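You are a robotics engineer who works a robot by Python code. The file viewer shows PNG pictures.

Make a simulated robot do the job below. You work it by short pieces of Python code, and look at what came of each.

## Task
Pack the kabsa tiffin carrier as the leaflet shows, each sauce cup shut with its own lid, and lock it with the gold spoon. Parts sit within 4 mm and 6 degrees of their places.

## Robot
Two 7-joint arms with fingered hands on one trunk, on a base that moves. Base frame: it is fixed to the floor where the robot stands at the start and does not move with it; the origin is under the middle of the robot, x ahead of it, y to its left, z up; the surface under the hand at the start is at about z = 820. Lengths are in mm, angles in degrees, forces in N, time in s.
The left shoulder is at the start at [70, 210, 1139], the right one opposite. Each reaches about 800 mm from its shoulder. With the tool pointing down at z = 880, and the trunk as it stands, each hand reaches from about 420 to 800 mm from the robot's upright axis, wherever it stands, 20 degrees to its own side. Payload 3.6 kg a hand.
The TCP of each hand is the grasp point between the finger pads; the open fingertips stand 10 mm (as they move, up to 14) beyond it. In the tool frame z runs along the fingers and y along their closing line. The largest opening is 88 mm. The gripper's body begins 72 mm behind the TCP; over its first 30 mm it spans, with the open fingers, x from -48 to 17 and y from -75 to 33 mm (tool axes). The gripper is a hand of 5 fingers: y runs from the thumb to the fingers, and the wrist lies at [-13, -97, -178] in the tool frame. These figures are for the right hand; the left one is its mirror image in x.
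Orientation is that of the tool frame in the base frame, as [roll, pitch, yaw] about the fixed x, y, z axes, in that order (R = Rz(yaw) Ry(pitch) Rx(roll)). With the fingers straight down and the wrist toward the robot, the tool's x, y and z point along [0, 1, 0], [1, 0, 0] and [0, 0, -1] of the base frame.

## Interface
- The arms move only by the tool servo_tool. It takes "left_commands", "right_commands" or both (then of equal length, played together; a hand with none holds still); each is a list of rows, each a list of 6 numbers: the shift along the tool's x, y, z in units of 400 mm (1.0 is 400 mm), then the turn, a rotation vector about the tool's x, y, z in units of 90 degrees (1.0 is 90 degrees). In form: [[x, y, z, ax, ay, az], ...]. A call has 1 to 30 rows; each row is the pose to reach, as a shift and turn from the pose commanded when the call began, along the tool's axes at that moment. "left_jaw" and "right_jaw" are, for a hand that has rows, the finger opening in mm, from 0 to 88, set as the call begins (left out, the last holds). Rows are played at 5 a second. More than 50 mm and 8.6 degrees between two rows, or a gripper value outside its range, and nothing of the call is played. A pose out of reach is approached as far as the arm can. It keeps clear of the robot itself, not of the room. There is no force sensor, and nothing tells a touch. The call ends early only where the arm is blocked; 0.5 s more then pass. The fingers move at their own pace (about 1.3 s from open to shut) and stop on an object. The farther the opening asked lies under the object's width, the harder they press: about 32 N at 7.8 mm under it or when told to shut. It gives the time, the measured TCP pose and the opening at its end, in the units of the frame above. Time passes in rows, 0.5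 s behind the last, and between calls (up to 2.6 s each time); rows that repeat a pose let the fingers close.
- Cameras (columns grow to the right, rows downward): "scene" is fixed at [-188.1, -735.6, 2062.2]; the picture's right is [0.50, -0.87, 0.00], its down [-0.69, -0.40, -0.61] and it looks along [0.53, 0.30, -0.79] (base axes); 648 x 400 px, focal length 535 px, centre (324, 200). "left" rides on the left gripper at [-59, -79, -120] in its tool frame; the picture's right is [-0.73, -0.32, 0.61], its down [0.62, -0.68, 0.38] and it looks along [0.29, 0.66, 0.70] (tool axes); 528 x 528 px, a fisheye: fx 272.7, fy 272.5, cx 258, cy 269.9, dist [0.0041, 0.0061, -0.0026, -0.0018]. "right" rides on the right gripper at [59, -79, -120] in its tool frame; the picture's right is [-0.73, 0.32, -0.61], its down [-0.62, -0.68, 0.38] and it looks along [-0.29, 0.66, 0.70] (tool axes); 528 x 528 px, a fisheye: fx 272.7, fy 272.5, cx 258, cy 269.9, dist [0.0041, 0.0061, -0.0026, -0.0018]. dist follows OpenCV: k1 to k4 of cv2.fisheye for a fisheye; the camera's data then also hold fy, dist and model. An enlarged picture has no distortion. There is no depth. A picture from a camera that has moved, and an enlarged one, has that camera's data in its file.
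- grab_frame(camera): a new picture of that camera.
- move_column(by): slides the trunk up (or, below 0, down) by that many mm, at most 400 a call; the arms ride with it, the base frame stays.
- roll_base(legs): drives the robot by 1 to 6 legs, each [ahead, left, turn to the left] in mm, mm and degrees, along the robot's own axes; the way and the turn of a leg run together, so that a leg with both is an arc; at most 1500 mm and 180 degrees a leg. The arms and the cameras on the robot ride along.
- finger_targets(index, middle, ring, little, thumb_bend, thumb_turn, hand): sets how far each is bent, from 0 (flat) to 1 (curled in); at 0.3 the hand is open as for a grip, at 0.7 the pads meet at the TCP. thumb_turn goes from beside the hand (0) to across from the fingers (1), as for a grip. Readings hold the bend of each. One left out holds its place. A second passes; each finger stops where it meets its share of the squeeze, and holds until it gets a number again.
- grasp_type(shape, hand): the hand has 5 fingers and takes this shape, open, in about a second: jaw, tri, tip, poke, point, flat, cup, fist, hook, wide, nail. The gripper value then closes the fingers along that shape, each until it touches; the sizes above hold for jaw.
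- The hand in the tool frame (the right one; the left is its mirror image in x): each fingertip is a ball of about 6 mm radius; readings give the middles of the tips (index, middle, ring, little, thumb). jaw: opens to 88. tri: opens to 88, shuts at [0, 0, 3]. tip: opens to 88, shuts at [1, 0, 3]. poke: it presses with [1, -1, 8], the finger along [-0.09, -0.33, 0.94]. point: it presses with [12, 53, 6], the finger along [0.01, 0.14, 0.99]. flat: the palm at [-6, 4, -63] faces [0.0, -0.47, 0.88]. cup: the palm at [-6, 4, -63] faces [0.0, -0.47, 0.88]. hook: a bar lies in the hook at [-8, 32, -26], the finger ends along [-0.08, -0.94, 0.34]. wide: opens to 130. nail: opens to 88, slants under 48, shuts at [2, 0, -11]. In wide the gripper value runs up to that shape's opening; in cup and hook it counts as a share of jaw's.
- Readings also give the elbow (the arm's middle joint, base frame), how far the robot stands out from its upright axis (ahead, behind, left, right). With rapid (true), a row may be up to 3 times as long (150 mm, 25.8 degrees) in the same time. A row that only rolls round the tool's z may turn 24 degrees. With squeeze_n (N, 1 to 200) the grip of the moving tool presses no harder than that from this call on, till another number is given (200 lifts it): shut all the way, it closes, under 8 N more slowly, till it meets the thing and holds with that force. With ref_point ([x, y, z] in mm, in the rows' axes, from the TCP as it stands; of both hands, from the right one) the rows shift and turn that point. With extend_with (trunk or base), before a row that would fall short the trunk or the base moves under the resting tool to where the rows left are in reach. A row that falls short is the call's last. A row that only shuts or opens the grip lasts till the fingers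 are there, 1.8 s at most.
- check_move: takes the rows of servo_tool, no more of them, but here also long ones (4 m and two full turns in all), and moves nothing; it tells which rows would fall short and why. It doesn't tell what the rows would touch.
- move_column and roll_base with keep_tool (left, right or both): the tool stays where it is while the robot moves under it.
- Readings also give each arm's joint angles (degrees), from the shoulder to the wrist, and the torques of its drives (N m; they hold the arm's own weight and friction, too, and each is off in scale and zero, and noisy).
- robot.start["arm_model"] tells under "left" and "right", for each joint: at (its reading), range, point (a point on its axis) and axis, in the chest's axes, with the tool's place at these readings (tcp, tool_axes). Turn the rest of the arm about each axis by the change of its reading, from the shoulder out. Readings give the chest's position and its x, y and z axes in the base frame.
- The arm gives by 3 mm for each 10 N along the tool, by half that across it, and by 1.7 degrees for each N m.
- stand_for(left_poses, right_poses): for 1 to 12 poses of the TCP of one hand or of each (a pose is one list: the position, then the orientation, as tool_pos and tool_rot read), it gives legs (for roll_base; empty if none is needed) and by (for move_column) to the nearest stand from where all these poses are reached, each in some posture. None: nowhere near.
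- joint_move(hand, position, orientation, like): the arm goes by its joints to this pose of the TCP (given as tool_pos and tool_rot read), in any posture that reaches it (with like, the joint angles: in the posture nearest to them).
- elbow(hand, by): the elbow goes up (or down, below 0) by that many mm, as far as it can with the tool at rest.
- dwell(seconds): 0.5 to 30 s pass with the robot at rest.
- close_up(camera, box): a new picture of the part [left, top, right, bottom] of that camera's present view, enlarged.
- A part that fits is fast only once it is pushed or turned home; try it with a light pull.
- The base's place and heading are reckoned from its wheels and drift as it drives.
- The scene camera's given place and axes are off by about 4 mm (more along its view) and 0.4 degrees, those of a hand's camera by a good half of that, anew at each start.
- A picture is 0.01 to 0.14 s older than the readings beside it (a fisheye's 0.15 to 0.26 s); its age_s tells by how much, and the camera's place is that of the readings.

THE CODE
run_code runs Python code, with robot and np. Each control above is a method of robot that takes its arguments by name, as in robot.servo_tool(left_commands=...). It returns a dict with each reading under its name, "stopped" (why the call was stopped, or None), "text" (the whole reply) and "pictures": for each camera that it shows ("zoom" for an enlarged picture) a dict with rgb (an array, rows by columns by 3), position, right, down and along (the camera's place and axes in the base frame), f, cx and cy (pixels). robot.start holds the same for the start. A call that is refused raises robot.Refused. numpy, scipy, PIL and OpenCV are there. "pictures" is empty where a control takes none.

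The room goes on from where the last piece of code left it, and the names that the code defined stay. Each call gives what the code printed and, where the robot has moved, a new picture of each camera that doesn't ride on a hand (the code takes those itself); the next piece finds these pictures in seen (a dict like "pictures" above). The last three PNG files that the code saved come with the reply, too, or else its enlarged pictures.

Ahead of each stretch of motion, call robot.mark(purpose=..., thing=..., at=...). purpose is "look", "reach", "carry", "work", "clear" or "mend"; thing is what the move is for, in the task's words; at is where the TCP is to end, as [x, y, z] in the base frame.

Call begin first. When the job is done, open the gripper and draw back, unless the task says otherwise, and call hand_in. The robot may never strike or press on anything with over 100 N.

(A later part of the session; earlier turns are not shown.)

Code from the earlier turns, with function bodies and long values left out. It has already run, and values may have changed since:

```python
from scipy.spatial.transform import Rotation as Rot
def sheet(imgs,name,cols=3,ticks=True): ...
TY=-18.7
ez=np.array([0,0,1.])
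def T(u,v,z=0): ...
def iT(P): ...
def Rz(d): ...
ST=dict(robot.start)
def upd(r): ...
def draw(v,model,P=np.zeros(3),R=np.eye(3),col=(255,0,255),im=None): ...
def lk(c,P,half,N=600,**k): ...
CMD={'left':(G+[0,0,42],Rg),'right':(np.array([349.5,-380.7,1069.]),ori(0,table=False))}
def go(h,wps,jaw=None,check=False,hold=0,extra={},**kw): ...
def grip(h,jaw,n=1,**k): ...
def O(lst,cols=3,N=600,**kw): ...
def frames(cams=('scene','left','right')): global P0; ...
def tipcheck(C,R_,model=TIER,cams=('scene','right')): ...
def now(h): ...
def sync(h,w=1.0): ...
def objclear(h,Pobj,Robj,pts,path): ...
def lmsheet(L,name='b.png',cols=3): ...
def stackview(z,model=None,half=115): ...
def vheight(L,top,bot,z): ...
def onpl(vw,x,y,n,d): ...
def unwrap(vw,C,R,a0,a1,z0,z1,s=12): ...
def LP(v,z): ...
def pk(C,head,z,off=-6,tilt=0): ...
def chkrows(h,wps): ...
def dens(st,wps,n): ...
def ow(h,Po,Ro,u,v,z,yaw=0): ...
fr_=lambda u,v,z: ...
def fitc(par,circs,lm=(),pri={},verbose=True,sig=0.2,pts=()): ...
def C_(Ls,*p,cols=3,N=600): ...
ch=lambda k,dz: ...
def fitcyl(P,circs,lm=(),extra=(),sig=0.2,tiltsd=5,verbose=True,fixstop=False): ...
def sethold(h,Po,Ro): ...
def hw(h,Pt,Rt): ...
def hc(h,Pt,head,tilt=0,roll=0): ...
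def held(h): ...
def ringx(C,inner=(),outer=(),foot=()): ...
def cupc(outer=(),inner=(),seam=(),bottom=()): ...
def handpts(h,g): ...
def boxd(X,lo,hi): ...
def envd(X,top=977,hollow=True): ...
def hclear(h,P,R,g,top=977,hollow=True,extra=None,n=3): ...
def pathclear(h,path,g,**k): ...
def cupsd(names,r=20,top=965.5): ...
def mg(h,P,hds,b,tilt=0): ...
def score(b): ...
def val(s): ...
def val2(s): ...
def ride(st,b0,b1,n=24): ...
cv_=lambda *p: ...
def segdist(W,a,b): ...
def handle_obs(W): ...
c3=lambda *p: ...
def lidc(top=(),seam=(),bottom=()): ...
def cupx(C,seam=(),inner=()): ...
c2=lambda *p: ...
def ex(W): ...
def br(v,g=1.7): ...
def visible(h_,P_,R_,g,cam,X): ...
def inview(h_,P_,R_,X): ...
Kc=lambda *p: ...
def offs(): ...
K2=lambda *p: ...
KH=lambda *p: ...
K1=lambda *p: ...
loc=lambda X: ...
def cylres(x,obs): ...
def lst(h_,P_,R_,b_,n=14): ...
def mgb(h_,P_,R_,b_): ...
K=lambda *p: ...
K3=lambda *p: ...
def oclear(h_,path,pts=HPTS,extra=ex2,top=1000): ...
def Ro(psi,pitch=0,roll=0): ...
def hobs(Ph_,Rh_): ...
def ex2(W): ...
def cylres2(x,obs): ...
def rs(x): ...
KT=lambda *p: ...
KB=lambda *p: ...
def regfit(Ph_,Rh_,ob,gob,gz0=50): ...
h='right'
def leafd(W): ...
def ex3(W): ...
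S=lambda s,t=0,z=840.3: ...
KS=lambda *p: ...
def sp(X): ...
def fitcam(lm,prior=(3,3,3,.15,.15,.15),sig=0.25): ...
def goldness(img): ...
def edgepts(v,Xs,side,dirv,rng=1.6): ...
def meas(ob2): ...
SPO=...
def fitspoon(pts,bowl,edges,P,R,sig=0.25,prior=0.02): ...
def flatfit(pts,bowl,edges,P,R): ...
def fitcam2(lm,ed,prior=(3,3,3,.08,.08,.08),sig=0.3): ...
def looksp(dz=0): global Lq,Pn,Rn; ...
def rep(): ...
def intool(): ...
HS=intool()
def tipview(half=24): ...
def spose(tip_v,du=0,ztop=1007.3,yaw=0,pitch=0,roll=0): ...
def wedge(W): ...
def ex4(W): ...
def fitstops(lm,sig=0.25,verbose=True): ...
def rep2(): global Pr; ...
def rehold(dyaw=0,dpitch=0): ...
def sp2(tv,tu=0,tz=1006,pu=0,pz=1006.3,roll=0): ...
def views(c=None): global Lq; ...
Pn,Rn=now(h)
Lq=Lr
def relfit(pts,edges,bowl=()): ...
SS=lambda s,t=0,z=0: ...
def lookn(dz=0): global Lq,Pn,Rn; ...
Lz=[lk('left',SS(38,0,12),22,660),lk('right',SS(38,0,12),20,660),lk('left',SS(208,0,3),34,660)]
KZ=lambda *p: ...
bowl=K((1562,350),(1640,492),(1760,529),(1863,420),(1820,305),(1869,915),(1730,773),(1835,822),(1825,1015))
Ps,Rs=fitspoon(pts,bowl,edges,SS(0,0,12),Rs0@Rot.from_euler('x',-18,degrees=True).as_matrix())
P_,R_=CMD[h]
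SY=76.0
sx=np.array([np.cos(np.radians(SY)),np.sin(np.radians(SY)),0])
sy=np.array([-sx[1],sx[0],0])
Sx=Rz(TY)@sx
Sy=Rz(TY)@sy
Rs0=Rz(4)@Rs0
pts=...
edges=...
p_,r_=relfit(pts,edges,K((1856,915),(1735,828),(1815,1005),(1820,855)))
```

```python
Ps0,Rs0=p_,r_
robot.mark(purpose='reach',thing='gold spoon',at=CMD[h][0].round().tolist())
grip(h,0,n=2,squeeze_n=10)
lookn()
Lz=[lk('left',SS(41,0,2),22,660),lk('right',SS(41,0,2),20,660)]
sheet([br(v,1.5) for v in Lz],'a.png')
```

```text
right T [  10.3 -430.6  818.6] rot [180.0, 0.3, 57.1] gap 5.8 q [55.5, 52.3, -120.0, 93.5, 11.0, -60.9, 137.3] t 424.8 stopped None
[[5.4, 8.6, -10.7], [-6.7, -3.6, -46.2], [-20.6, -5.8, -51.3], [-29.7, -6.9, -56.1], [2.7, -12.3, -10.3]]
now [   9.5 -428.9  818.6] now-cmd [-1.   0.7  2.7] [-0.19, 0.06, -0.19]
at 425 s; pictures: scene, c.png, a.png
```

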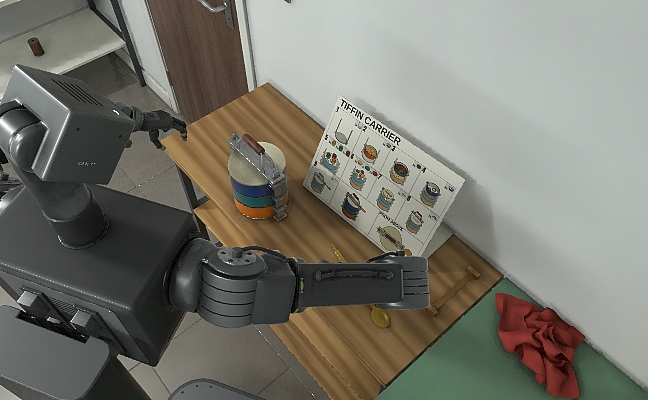

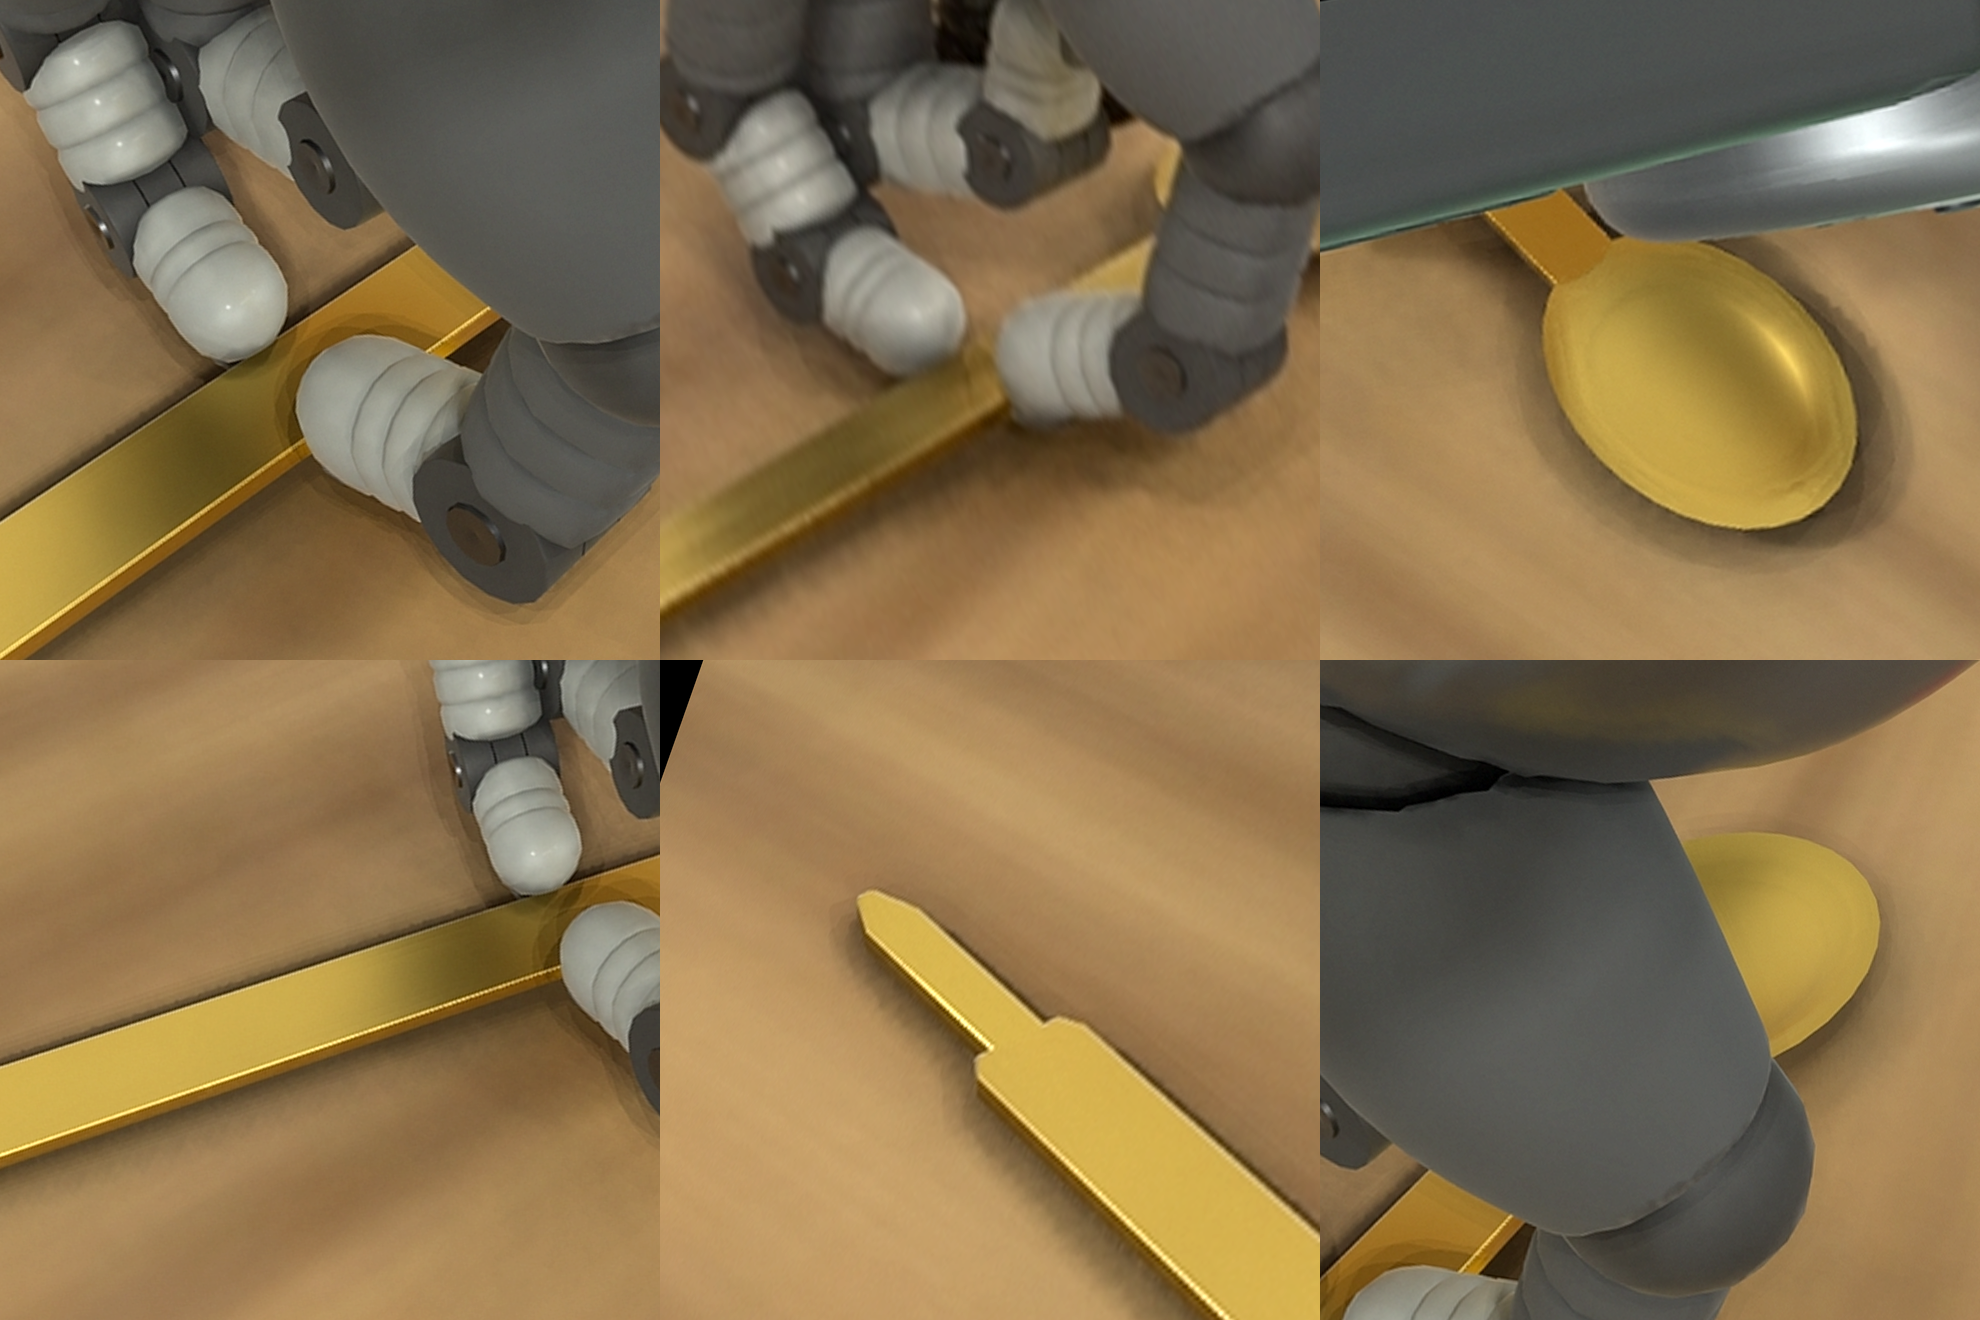

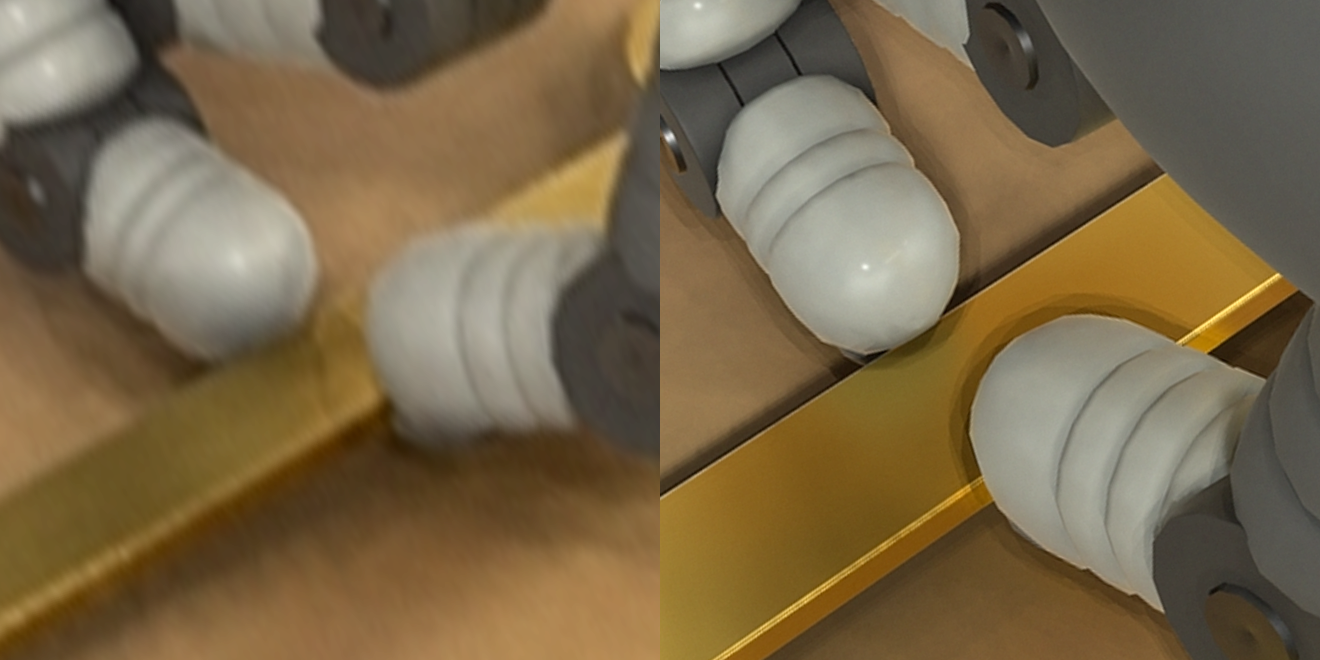

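```python
P_,R_=CMD[h]
robot.mark(purpose='carry',thing='gold spoon',at=(P_+ez*13).round().tolist())
go(h,[(P_+ez*13,R_)],v=5,ease=1.2,hold=1); print(ST['right_fingertips'])
lookn(12)
Lz=[lk('left',SS(43,0,14),22,660),lk('right',SS(43,0,14),20,660),lk('left',SS(208,0,8),34,660)]
sheet([br(v,1.5) for v in Lz],'a.png')
```

```text
right T [  12.2 -432.   830. ] rot [-179.9, 0.3, 57.1] gap 4.1 q [56.7, 53.9, -119.6, 96.0, 11.5, -61.8, 135.9] t 426.0 stopped None
  meas-cmd [ 1.7 -2.4  1.1] [-0.27, 0.17, -0.06]
[[2.2, 8.0, -10.3], [-7.0, -2.5, -48.2], [-20.8, -3.9, -54.9], [-31.2, -5.6, -59.3], [2.7, -12.3, -10.3]]
now [  11.4 -431.1  830.7] now-cmd [ 0.9 -1.5  1.8] [-0.14, 0.12, -0.18]
at 426 s; pictures: scene, c.png, a.png
```

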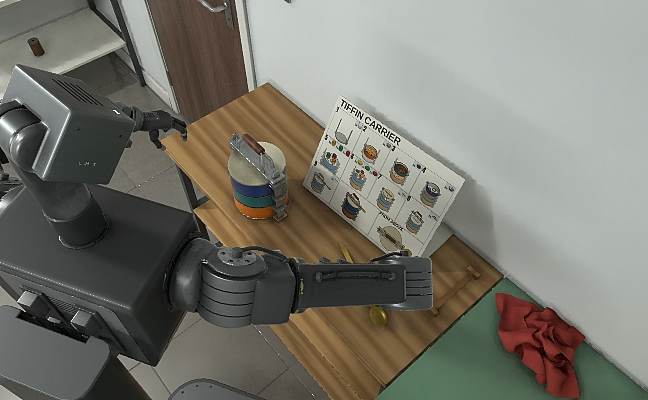

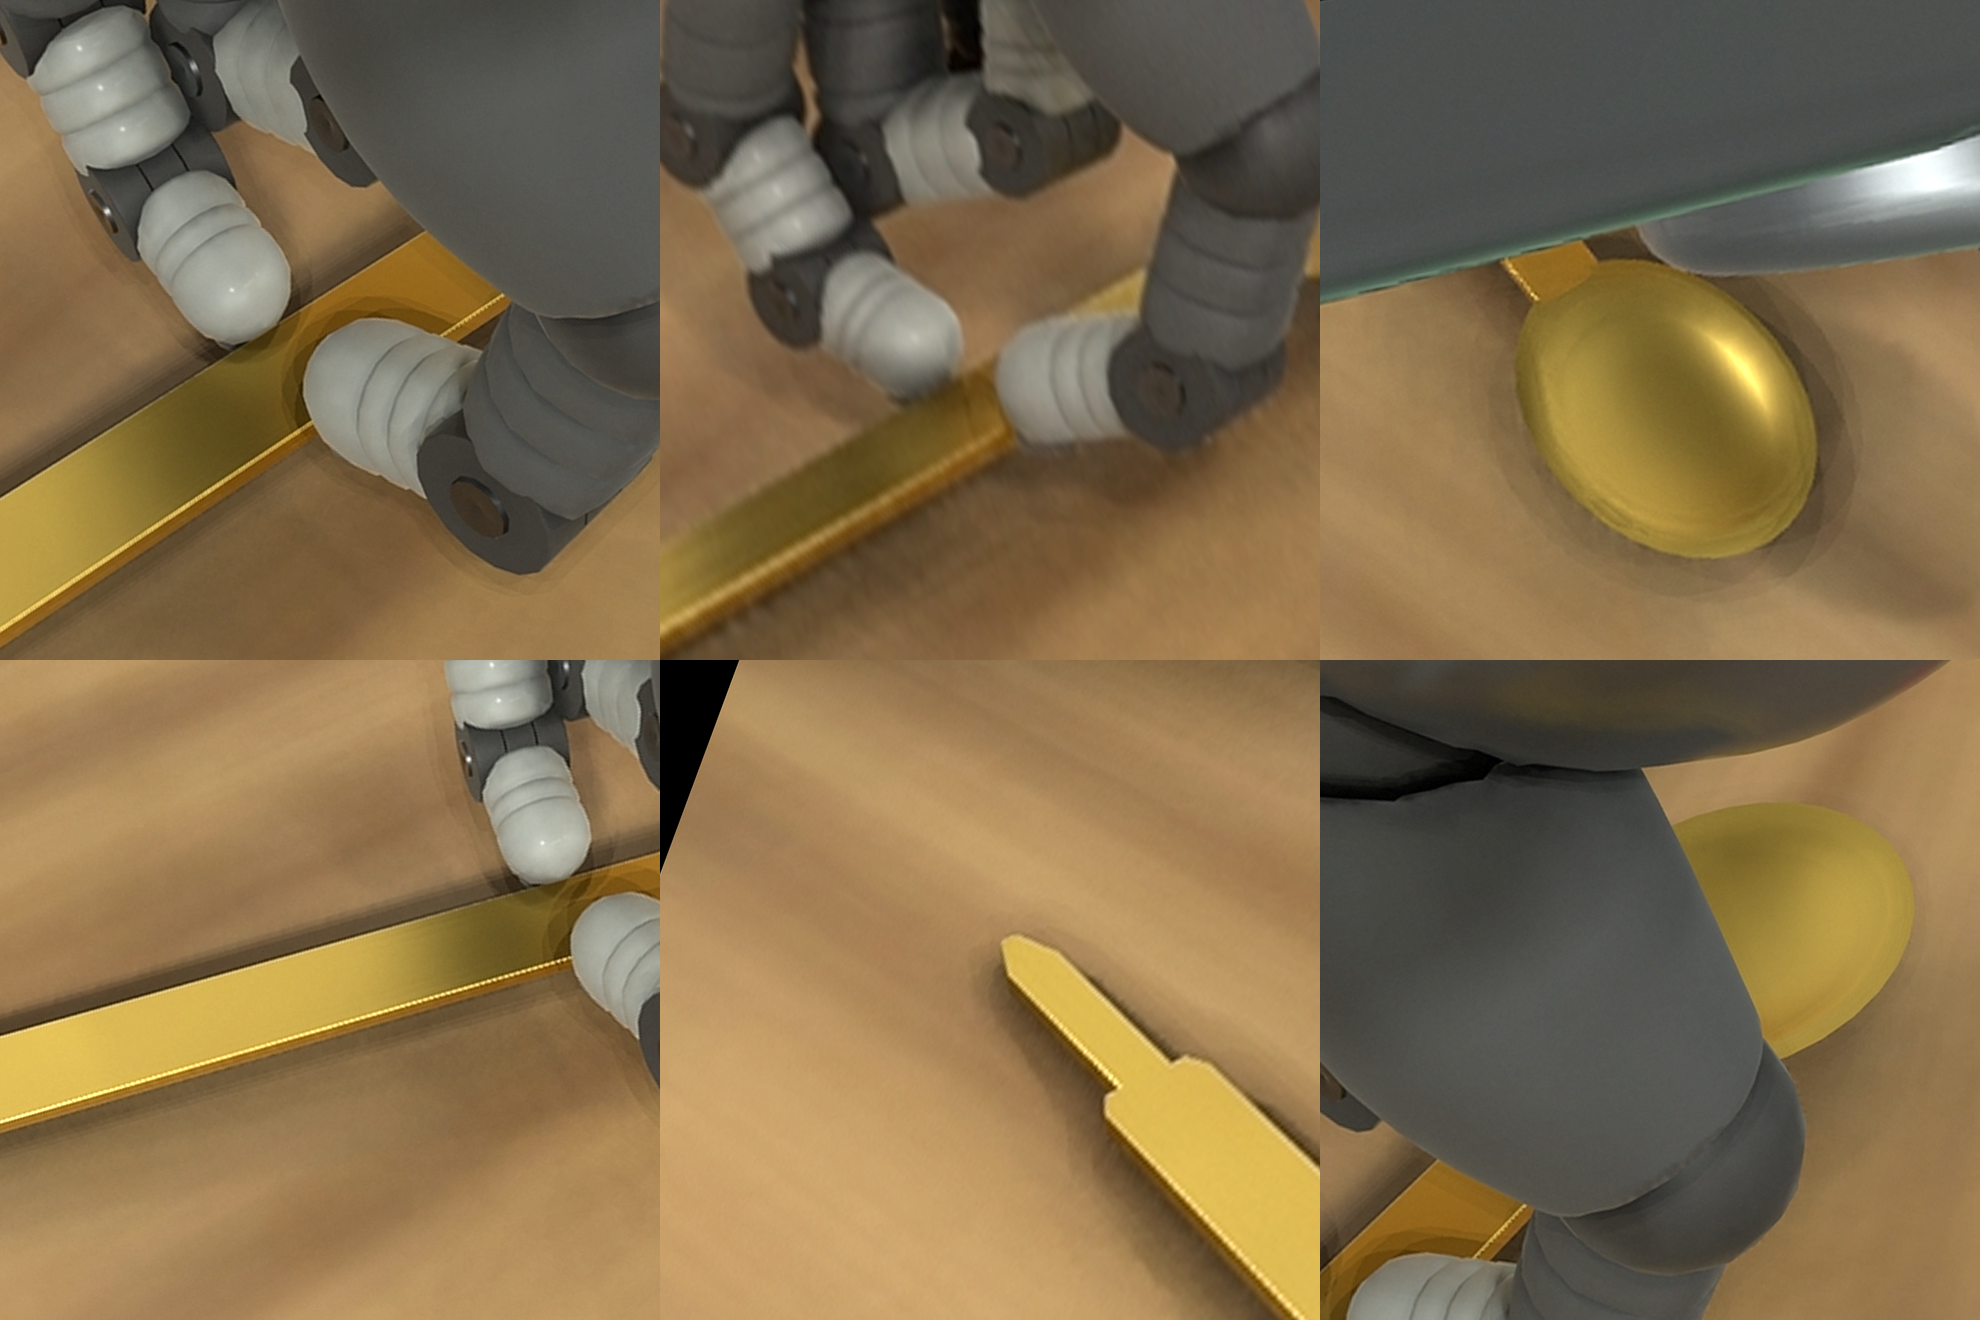

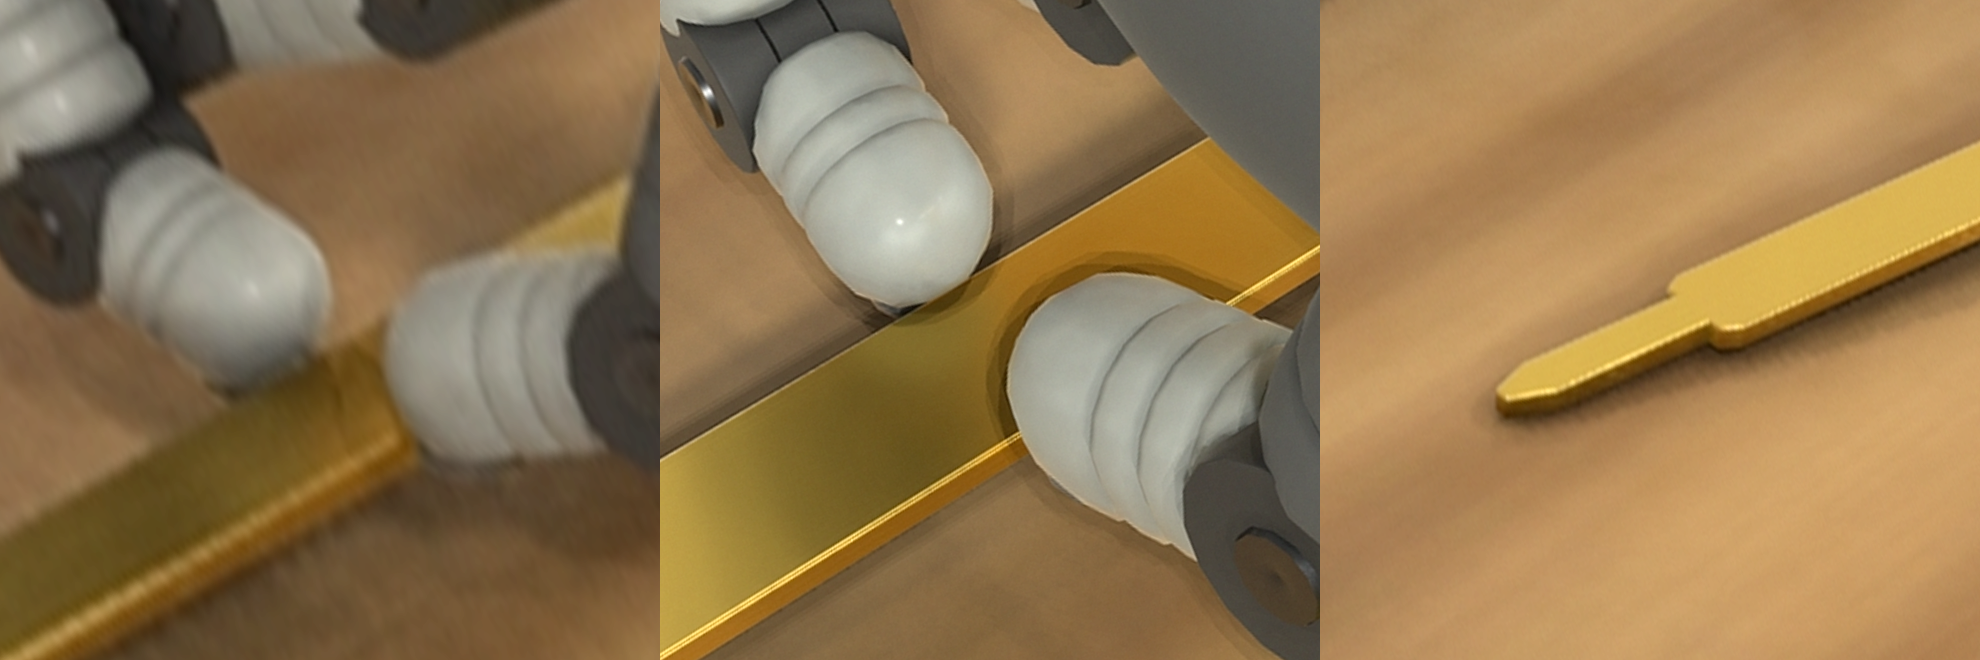

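```python
pts=O(Lq,N=660,tip=[(1009,937)],sL=[(1105,1095)],sR=[(1186,1056)],cL=[(1107,1118)],cR=[(1209,1062)],bL=[(1122,1086)],bR=[(1172,1063)])+[((1.0,5.8,0),K((1537,301))[0]),((1.0,-5.8,0),K((1597,262))[0])]
bowl=K((1516,375),(1590,515),(1715,558),(1816,450),(1770,325),(1914,900),(1780,801),(1880,838),(1860,1010),(1690,820))
edges=[((-5.8,-0.1),o) for o in K((0,496),(230,353),(424,231),(0,1034),(520,890))]+[((5.8,-2.4),o) for o in K((0,645),(318,436),(0,1131),(572,968))]
Ps,Rs=fitspoon(pts,bowl,edges,SS(0,0,12),Rs0)
print('tips in spoon',[(Rs.T@(Pn+Rn@f-Ps)).round(1).tolist() for f in np.array(ST['right_fingertips'])[[0,4]]]); intool()
sheet([draw(v,SPO,Ps,Rs,im=br(v,1.35)) for v in Lq],'c.png')
```

```text
neck [  -4.1 -469.2  841.3] tip [  61.1 -255.2  826.4] roll,pitch,yaw [-5.9  3.8 73. ] sd [0.1 0.1 0.2 0.5 0.7 0.1] 
 res [0.3, -0.1, 0.1, -0.1, 0.2, -0.3, -0.0, -0.3, 0.4, -0.2, -0.1, 0.1, 0.1, -0.2, -0.0, -0.3, 0.1, -1.1, 1.1, 1.0, 0.5, -1.1, -0.8, -0.8, 0.1, -0.6, -1.0, -0.2, -0.4, -0.4, -0.5, -0.2, -0.4, -0.6, -0.5, -0.4, -0.6]
tips in spoon [[43.5, -11.8, 1.3], [43.1, 8.4, 3.4]]
in tool neck [-40.8  -5.5 -10.5] tip [182.7   4.5   3.7] rpy [-5.9  3.6 -2.6]
at 426 s; pictures: c.png
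```

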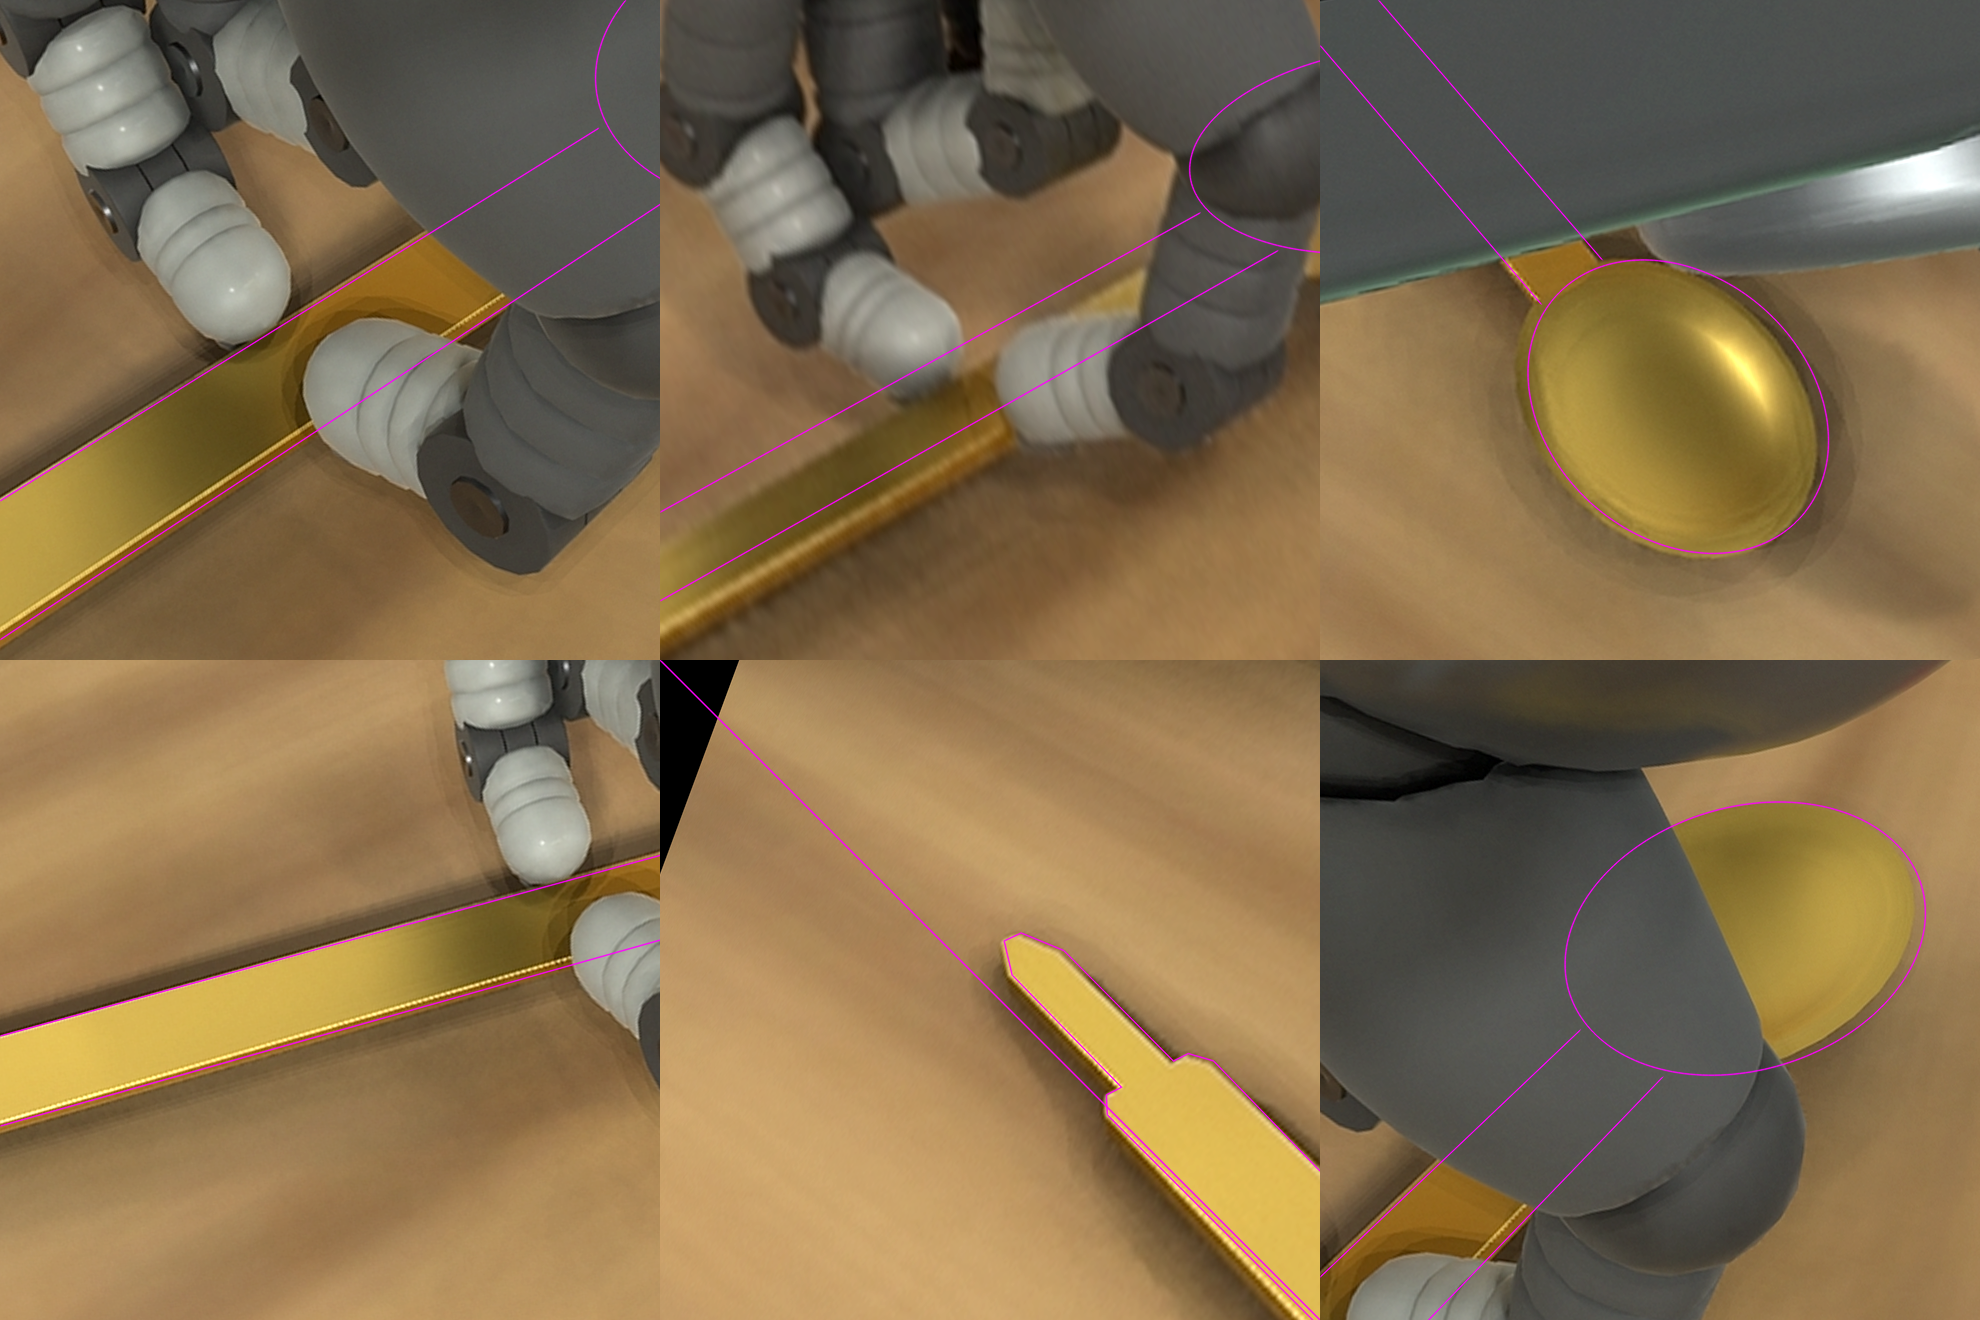

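```python
P_,R_=CMD[h]; c=P_+R_@np.array([2.5,-2,-8.]); dR=Rot.from_rotvec(np.radians(7)*R_[:,1]).as_matrix()
if (dR@R_[:,0])[2]<0: dR=dR.T
go(h,[(c+dR@(P_-c),dR@R_)],v=5,w=2,ease=1.5,hold=1); print(ST['right_fingertips'])
def lookh(extra=True):
    global Lq,Pn,Rn,Lz
    frames(['scene','left','right']); Pn,Rn=now(h); p,r=HS; SH=lambda s,t=0,z=0:Pn+Rn@(p+r@np.array([s,t,z],float))
    Lq=[lk('right',SH(43,0,2),32,660),lk('left',SH(43,0,2),26,660),lk('left',SH(205),45,660),lk('right',SH(90),40,660),lk('right',SH(208),36,660),lk('right',SH(-20),40,660)]
    sheet([br(v,1.35) for v in Lq],'c.png')
HS=intool(); lookh()
```

```text
right T [  11.6 -428.3  830.4] rot [179.8, -6.7, 57.1] gap 4.0 q [54.1, 56.6, -118.0, 96.7, 3.7, -57.3, 142.8] t 427.3 stopped None
  meas-cmd [0.8 0.3 1.7] [-0.34, -0.12, -0.08]
[[2.2, 8.0, -10.3], [-7.0, -2.5, -48.2], [-21.0, -3.9, -55.0], [-31.2, -5.6, -59.3], [2.7, -12.3, -10.3]]
in tool neck [-40.8  -5.5 -10.5] tip [182.7   4.5   3.7] rpy [-5.9  3.6 -2.6]
now [  11.5 -428.7  830.9] now-cmd [ 0.8 -0.1  2.3] [-0.33, -0.14, -0.14]
at 427 s; pictures: scene, c.png
```

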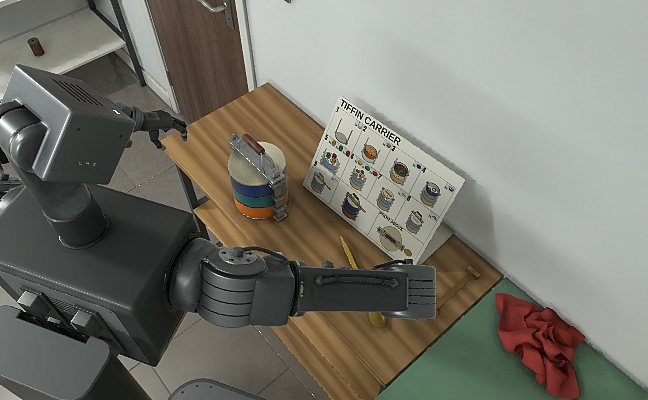

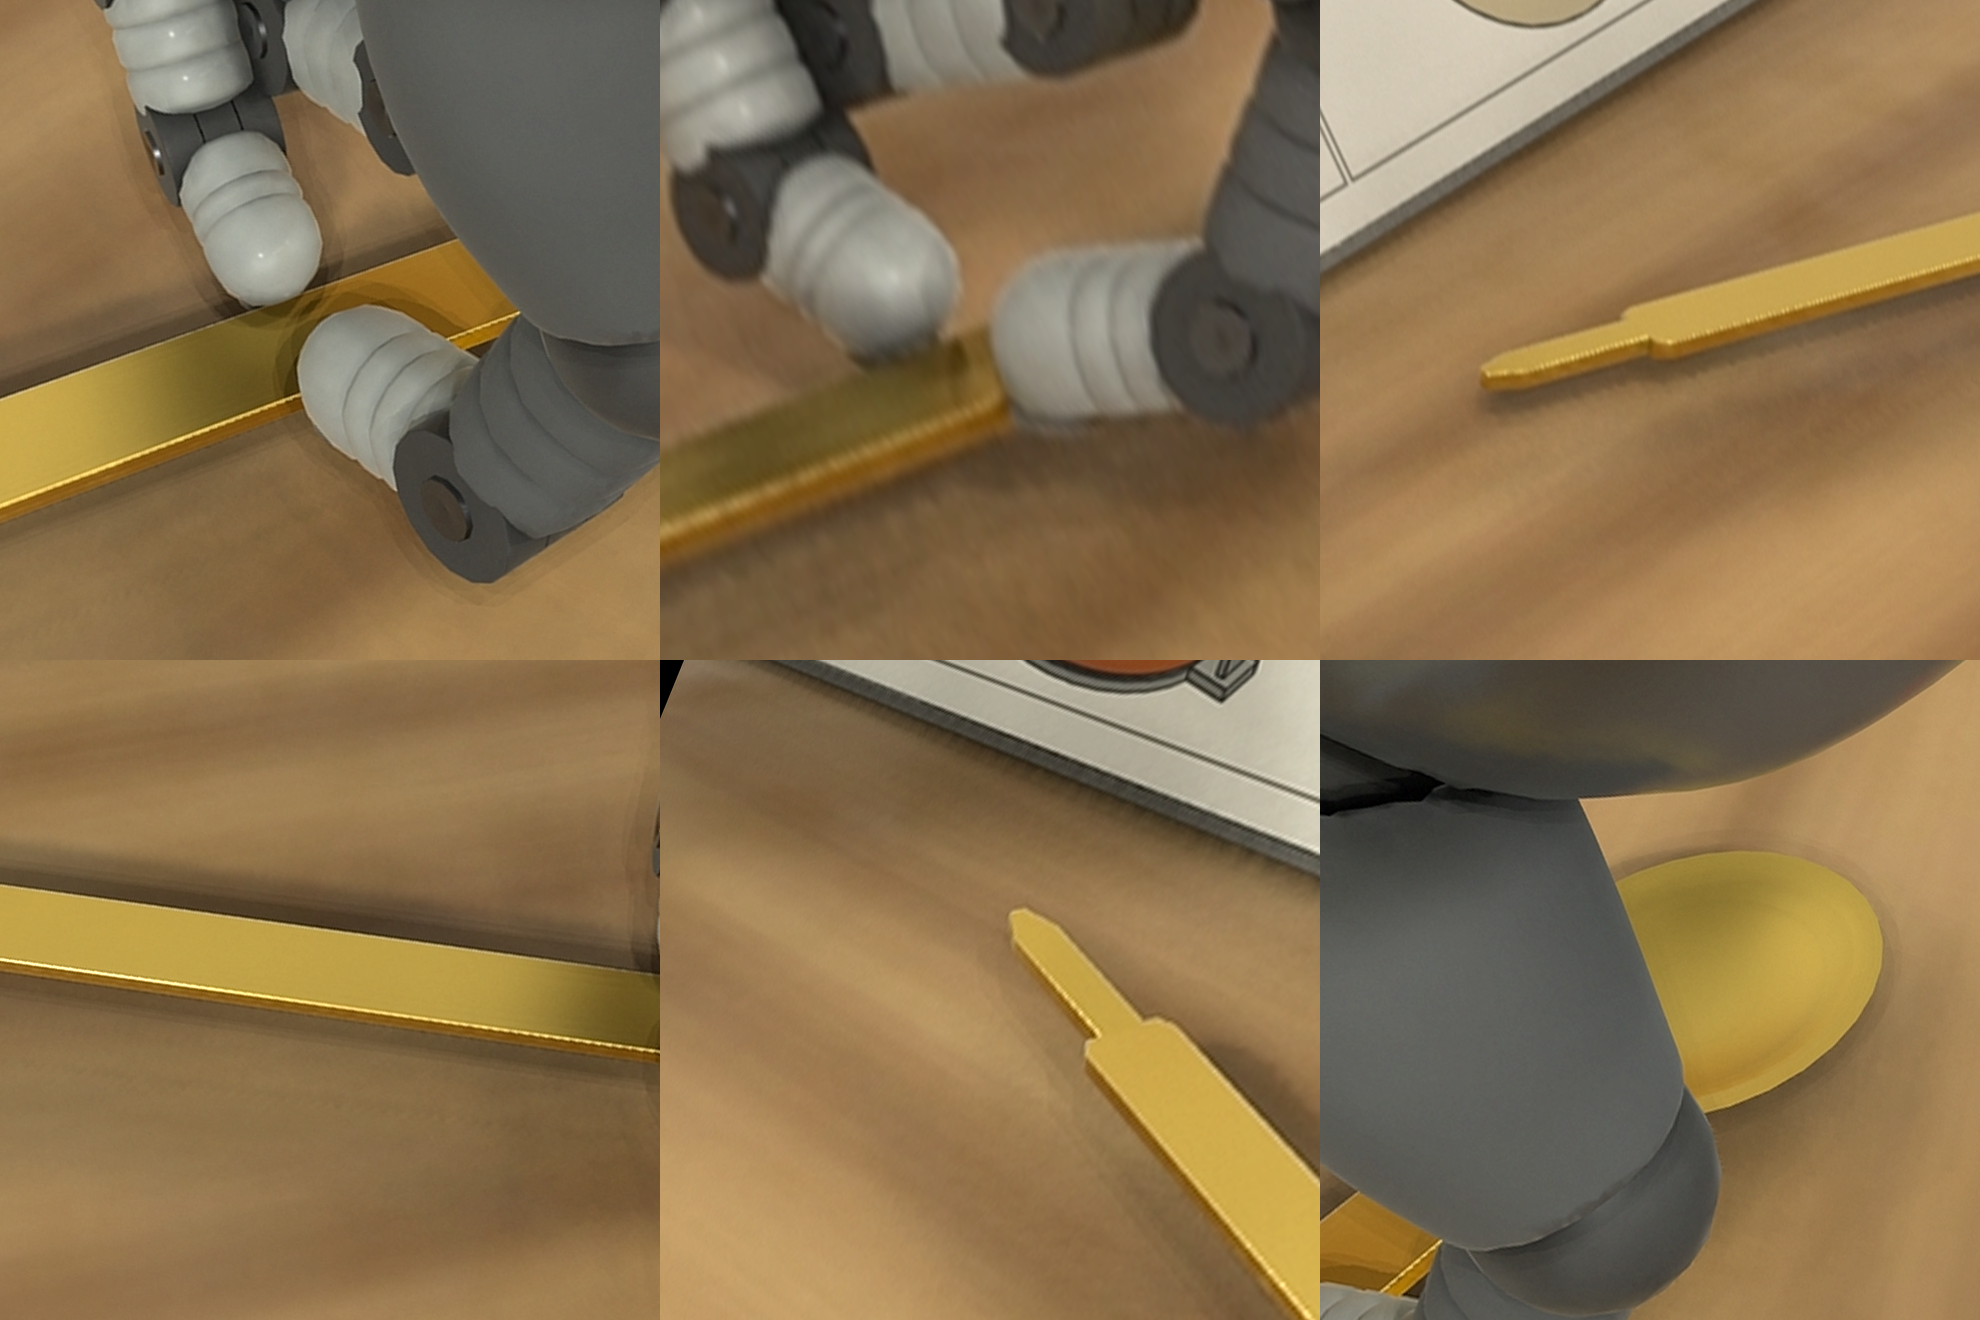

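```python
pts=O(Lq,N=660,tip=[(1018,910)],sL=[(1086,1042)],sR=[(1156,1017)],cL=[(1088,1061)],cR=[(1176,1025)],bL=[(1101,1036)],bR=[(1143,1021)])
bowl=K((1883,948),(1755,851),(1845,883),(1830,1055),(1660,868),(1730,1106))
edges=[((-5.8,-0.1),o) for o in K((0,398),(250,311),(457,238),(0,884),(659,975))]+[((5.8,-2.4),o) for o in K((0,521),(300,411),(0,972),(659,1063))]
p,r=HS; Ps,Rs=fitspoon(pts,bowl,edges,Pn+Rn@p,Rn@r)
print('tips in spoon',[(Rs.T@(Pn+Rn@f-Ps)).round(1).tolist() for f in np.array(ST['right_fingertips'])[[0,4]]]); HS=intool()
def pair():
    frames(['right','left']); Pn_,Rn_=now(h); p,r=HS; SH=lambda s,t=0,z=0:Pn_+Rn_@(p+r@np.array([s,t,z],float))
    return [lk('right',SH(210),24,660),lk('right',SH(43,0,1),16,660),lk('left',SH(43,0,1),20,660)]
A=pair(); upd(robot.dwell(seconds=3)); B=pair(); print(ST['right_fingertips'])
sheet([br(v,1.4) for v in A+B],'c.png')
```

```text
neck [  -5.3 -467.2  836.2] tip [  73.8 -257.6  844. ] roll,pitch,yaw [-0.9 -2.  69.3] sd [0.3 0.7 0.4 0.4 0.7 0.2] 
 res [-0.1, 0.1, 0.1, -0.0, 0.1, 0.0, -0.2, -0.4, 0.2, 0.0, -0.1, 0.1, 0.1, 0.1, 0.0, 0.3, 0.0, 0.2, -0.5, 0.0, -0.1, -0.0, -0.1, 0.0, 0.0, -0.2, -0.1, 0.1, -0.2]
tips in spoon [[44.0, -10.1, 3.6], [42.2, 10.2, 3.9]]
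in tool neck [-40.5  -6.8 -10.1] tip [181.5  18.    8.3] rpy [-1.4  4.7 -6.4]
now [  11.5 -428.7  830.9] now-cmd [ 0.8 -0.1  2.3] [-0.33, -0.14, -0.14]
now [  11.5 -428.9  830.9] now-cmd [ 0.7 -0.3  2.2] [-0.35, -0.17, -0.17]
[[3.1, 7.5, -9.0], [-7.0, -2.5, -48.2], [-21.0, -3.9, -55.0], [-31.2, -5.6, -59.3], [1.6, -12.8, -10.9]]
at 430 s; pictures: scene, c.png
```

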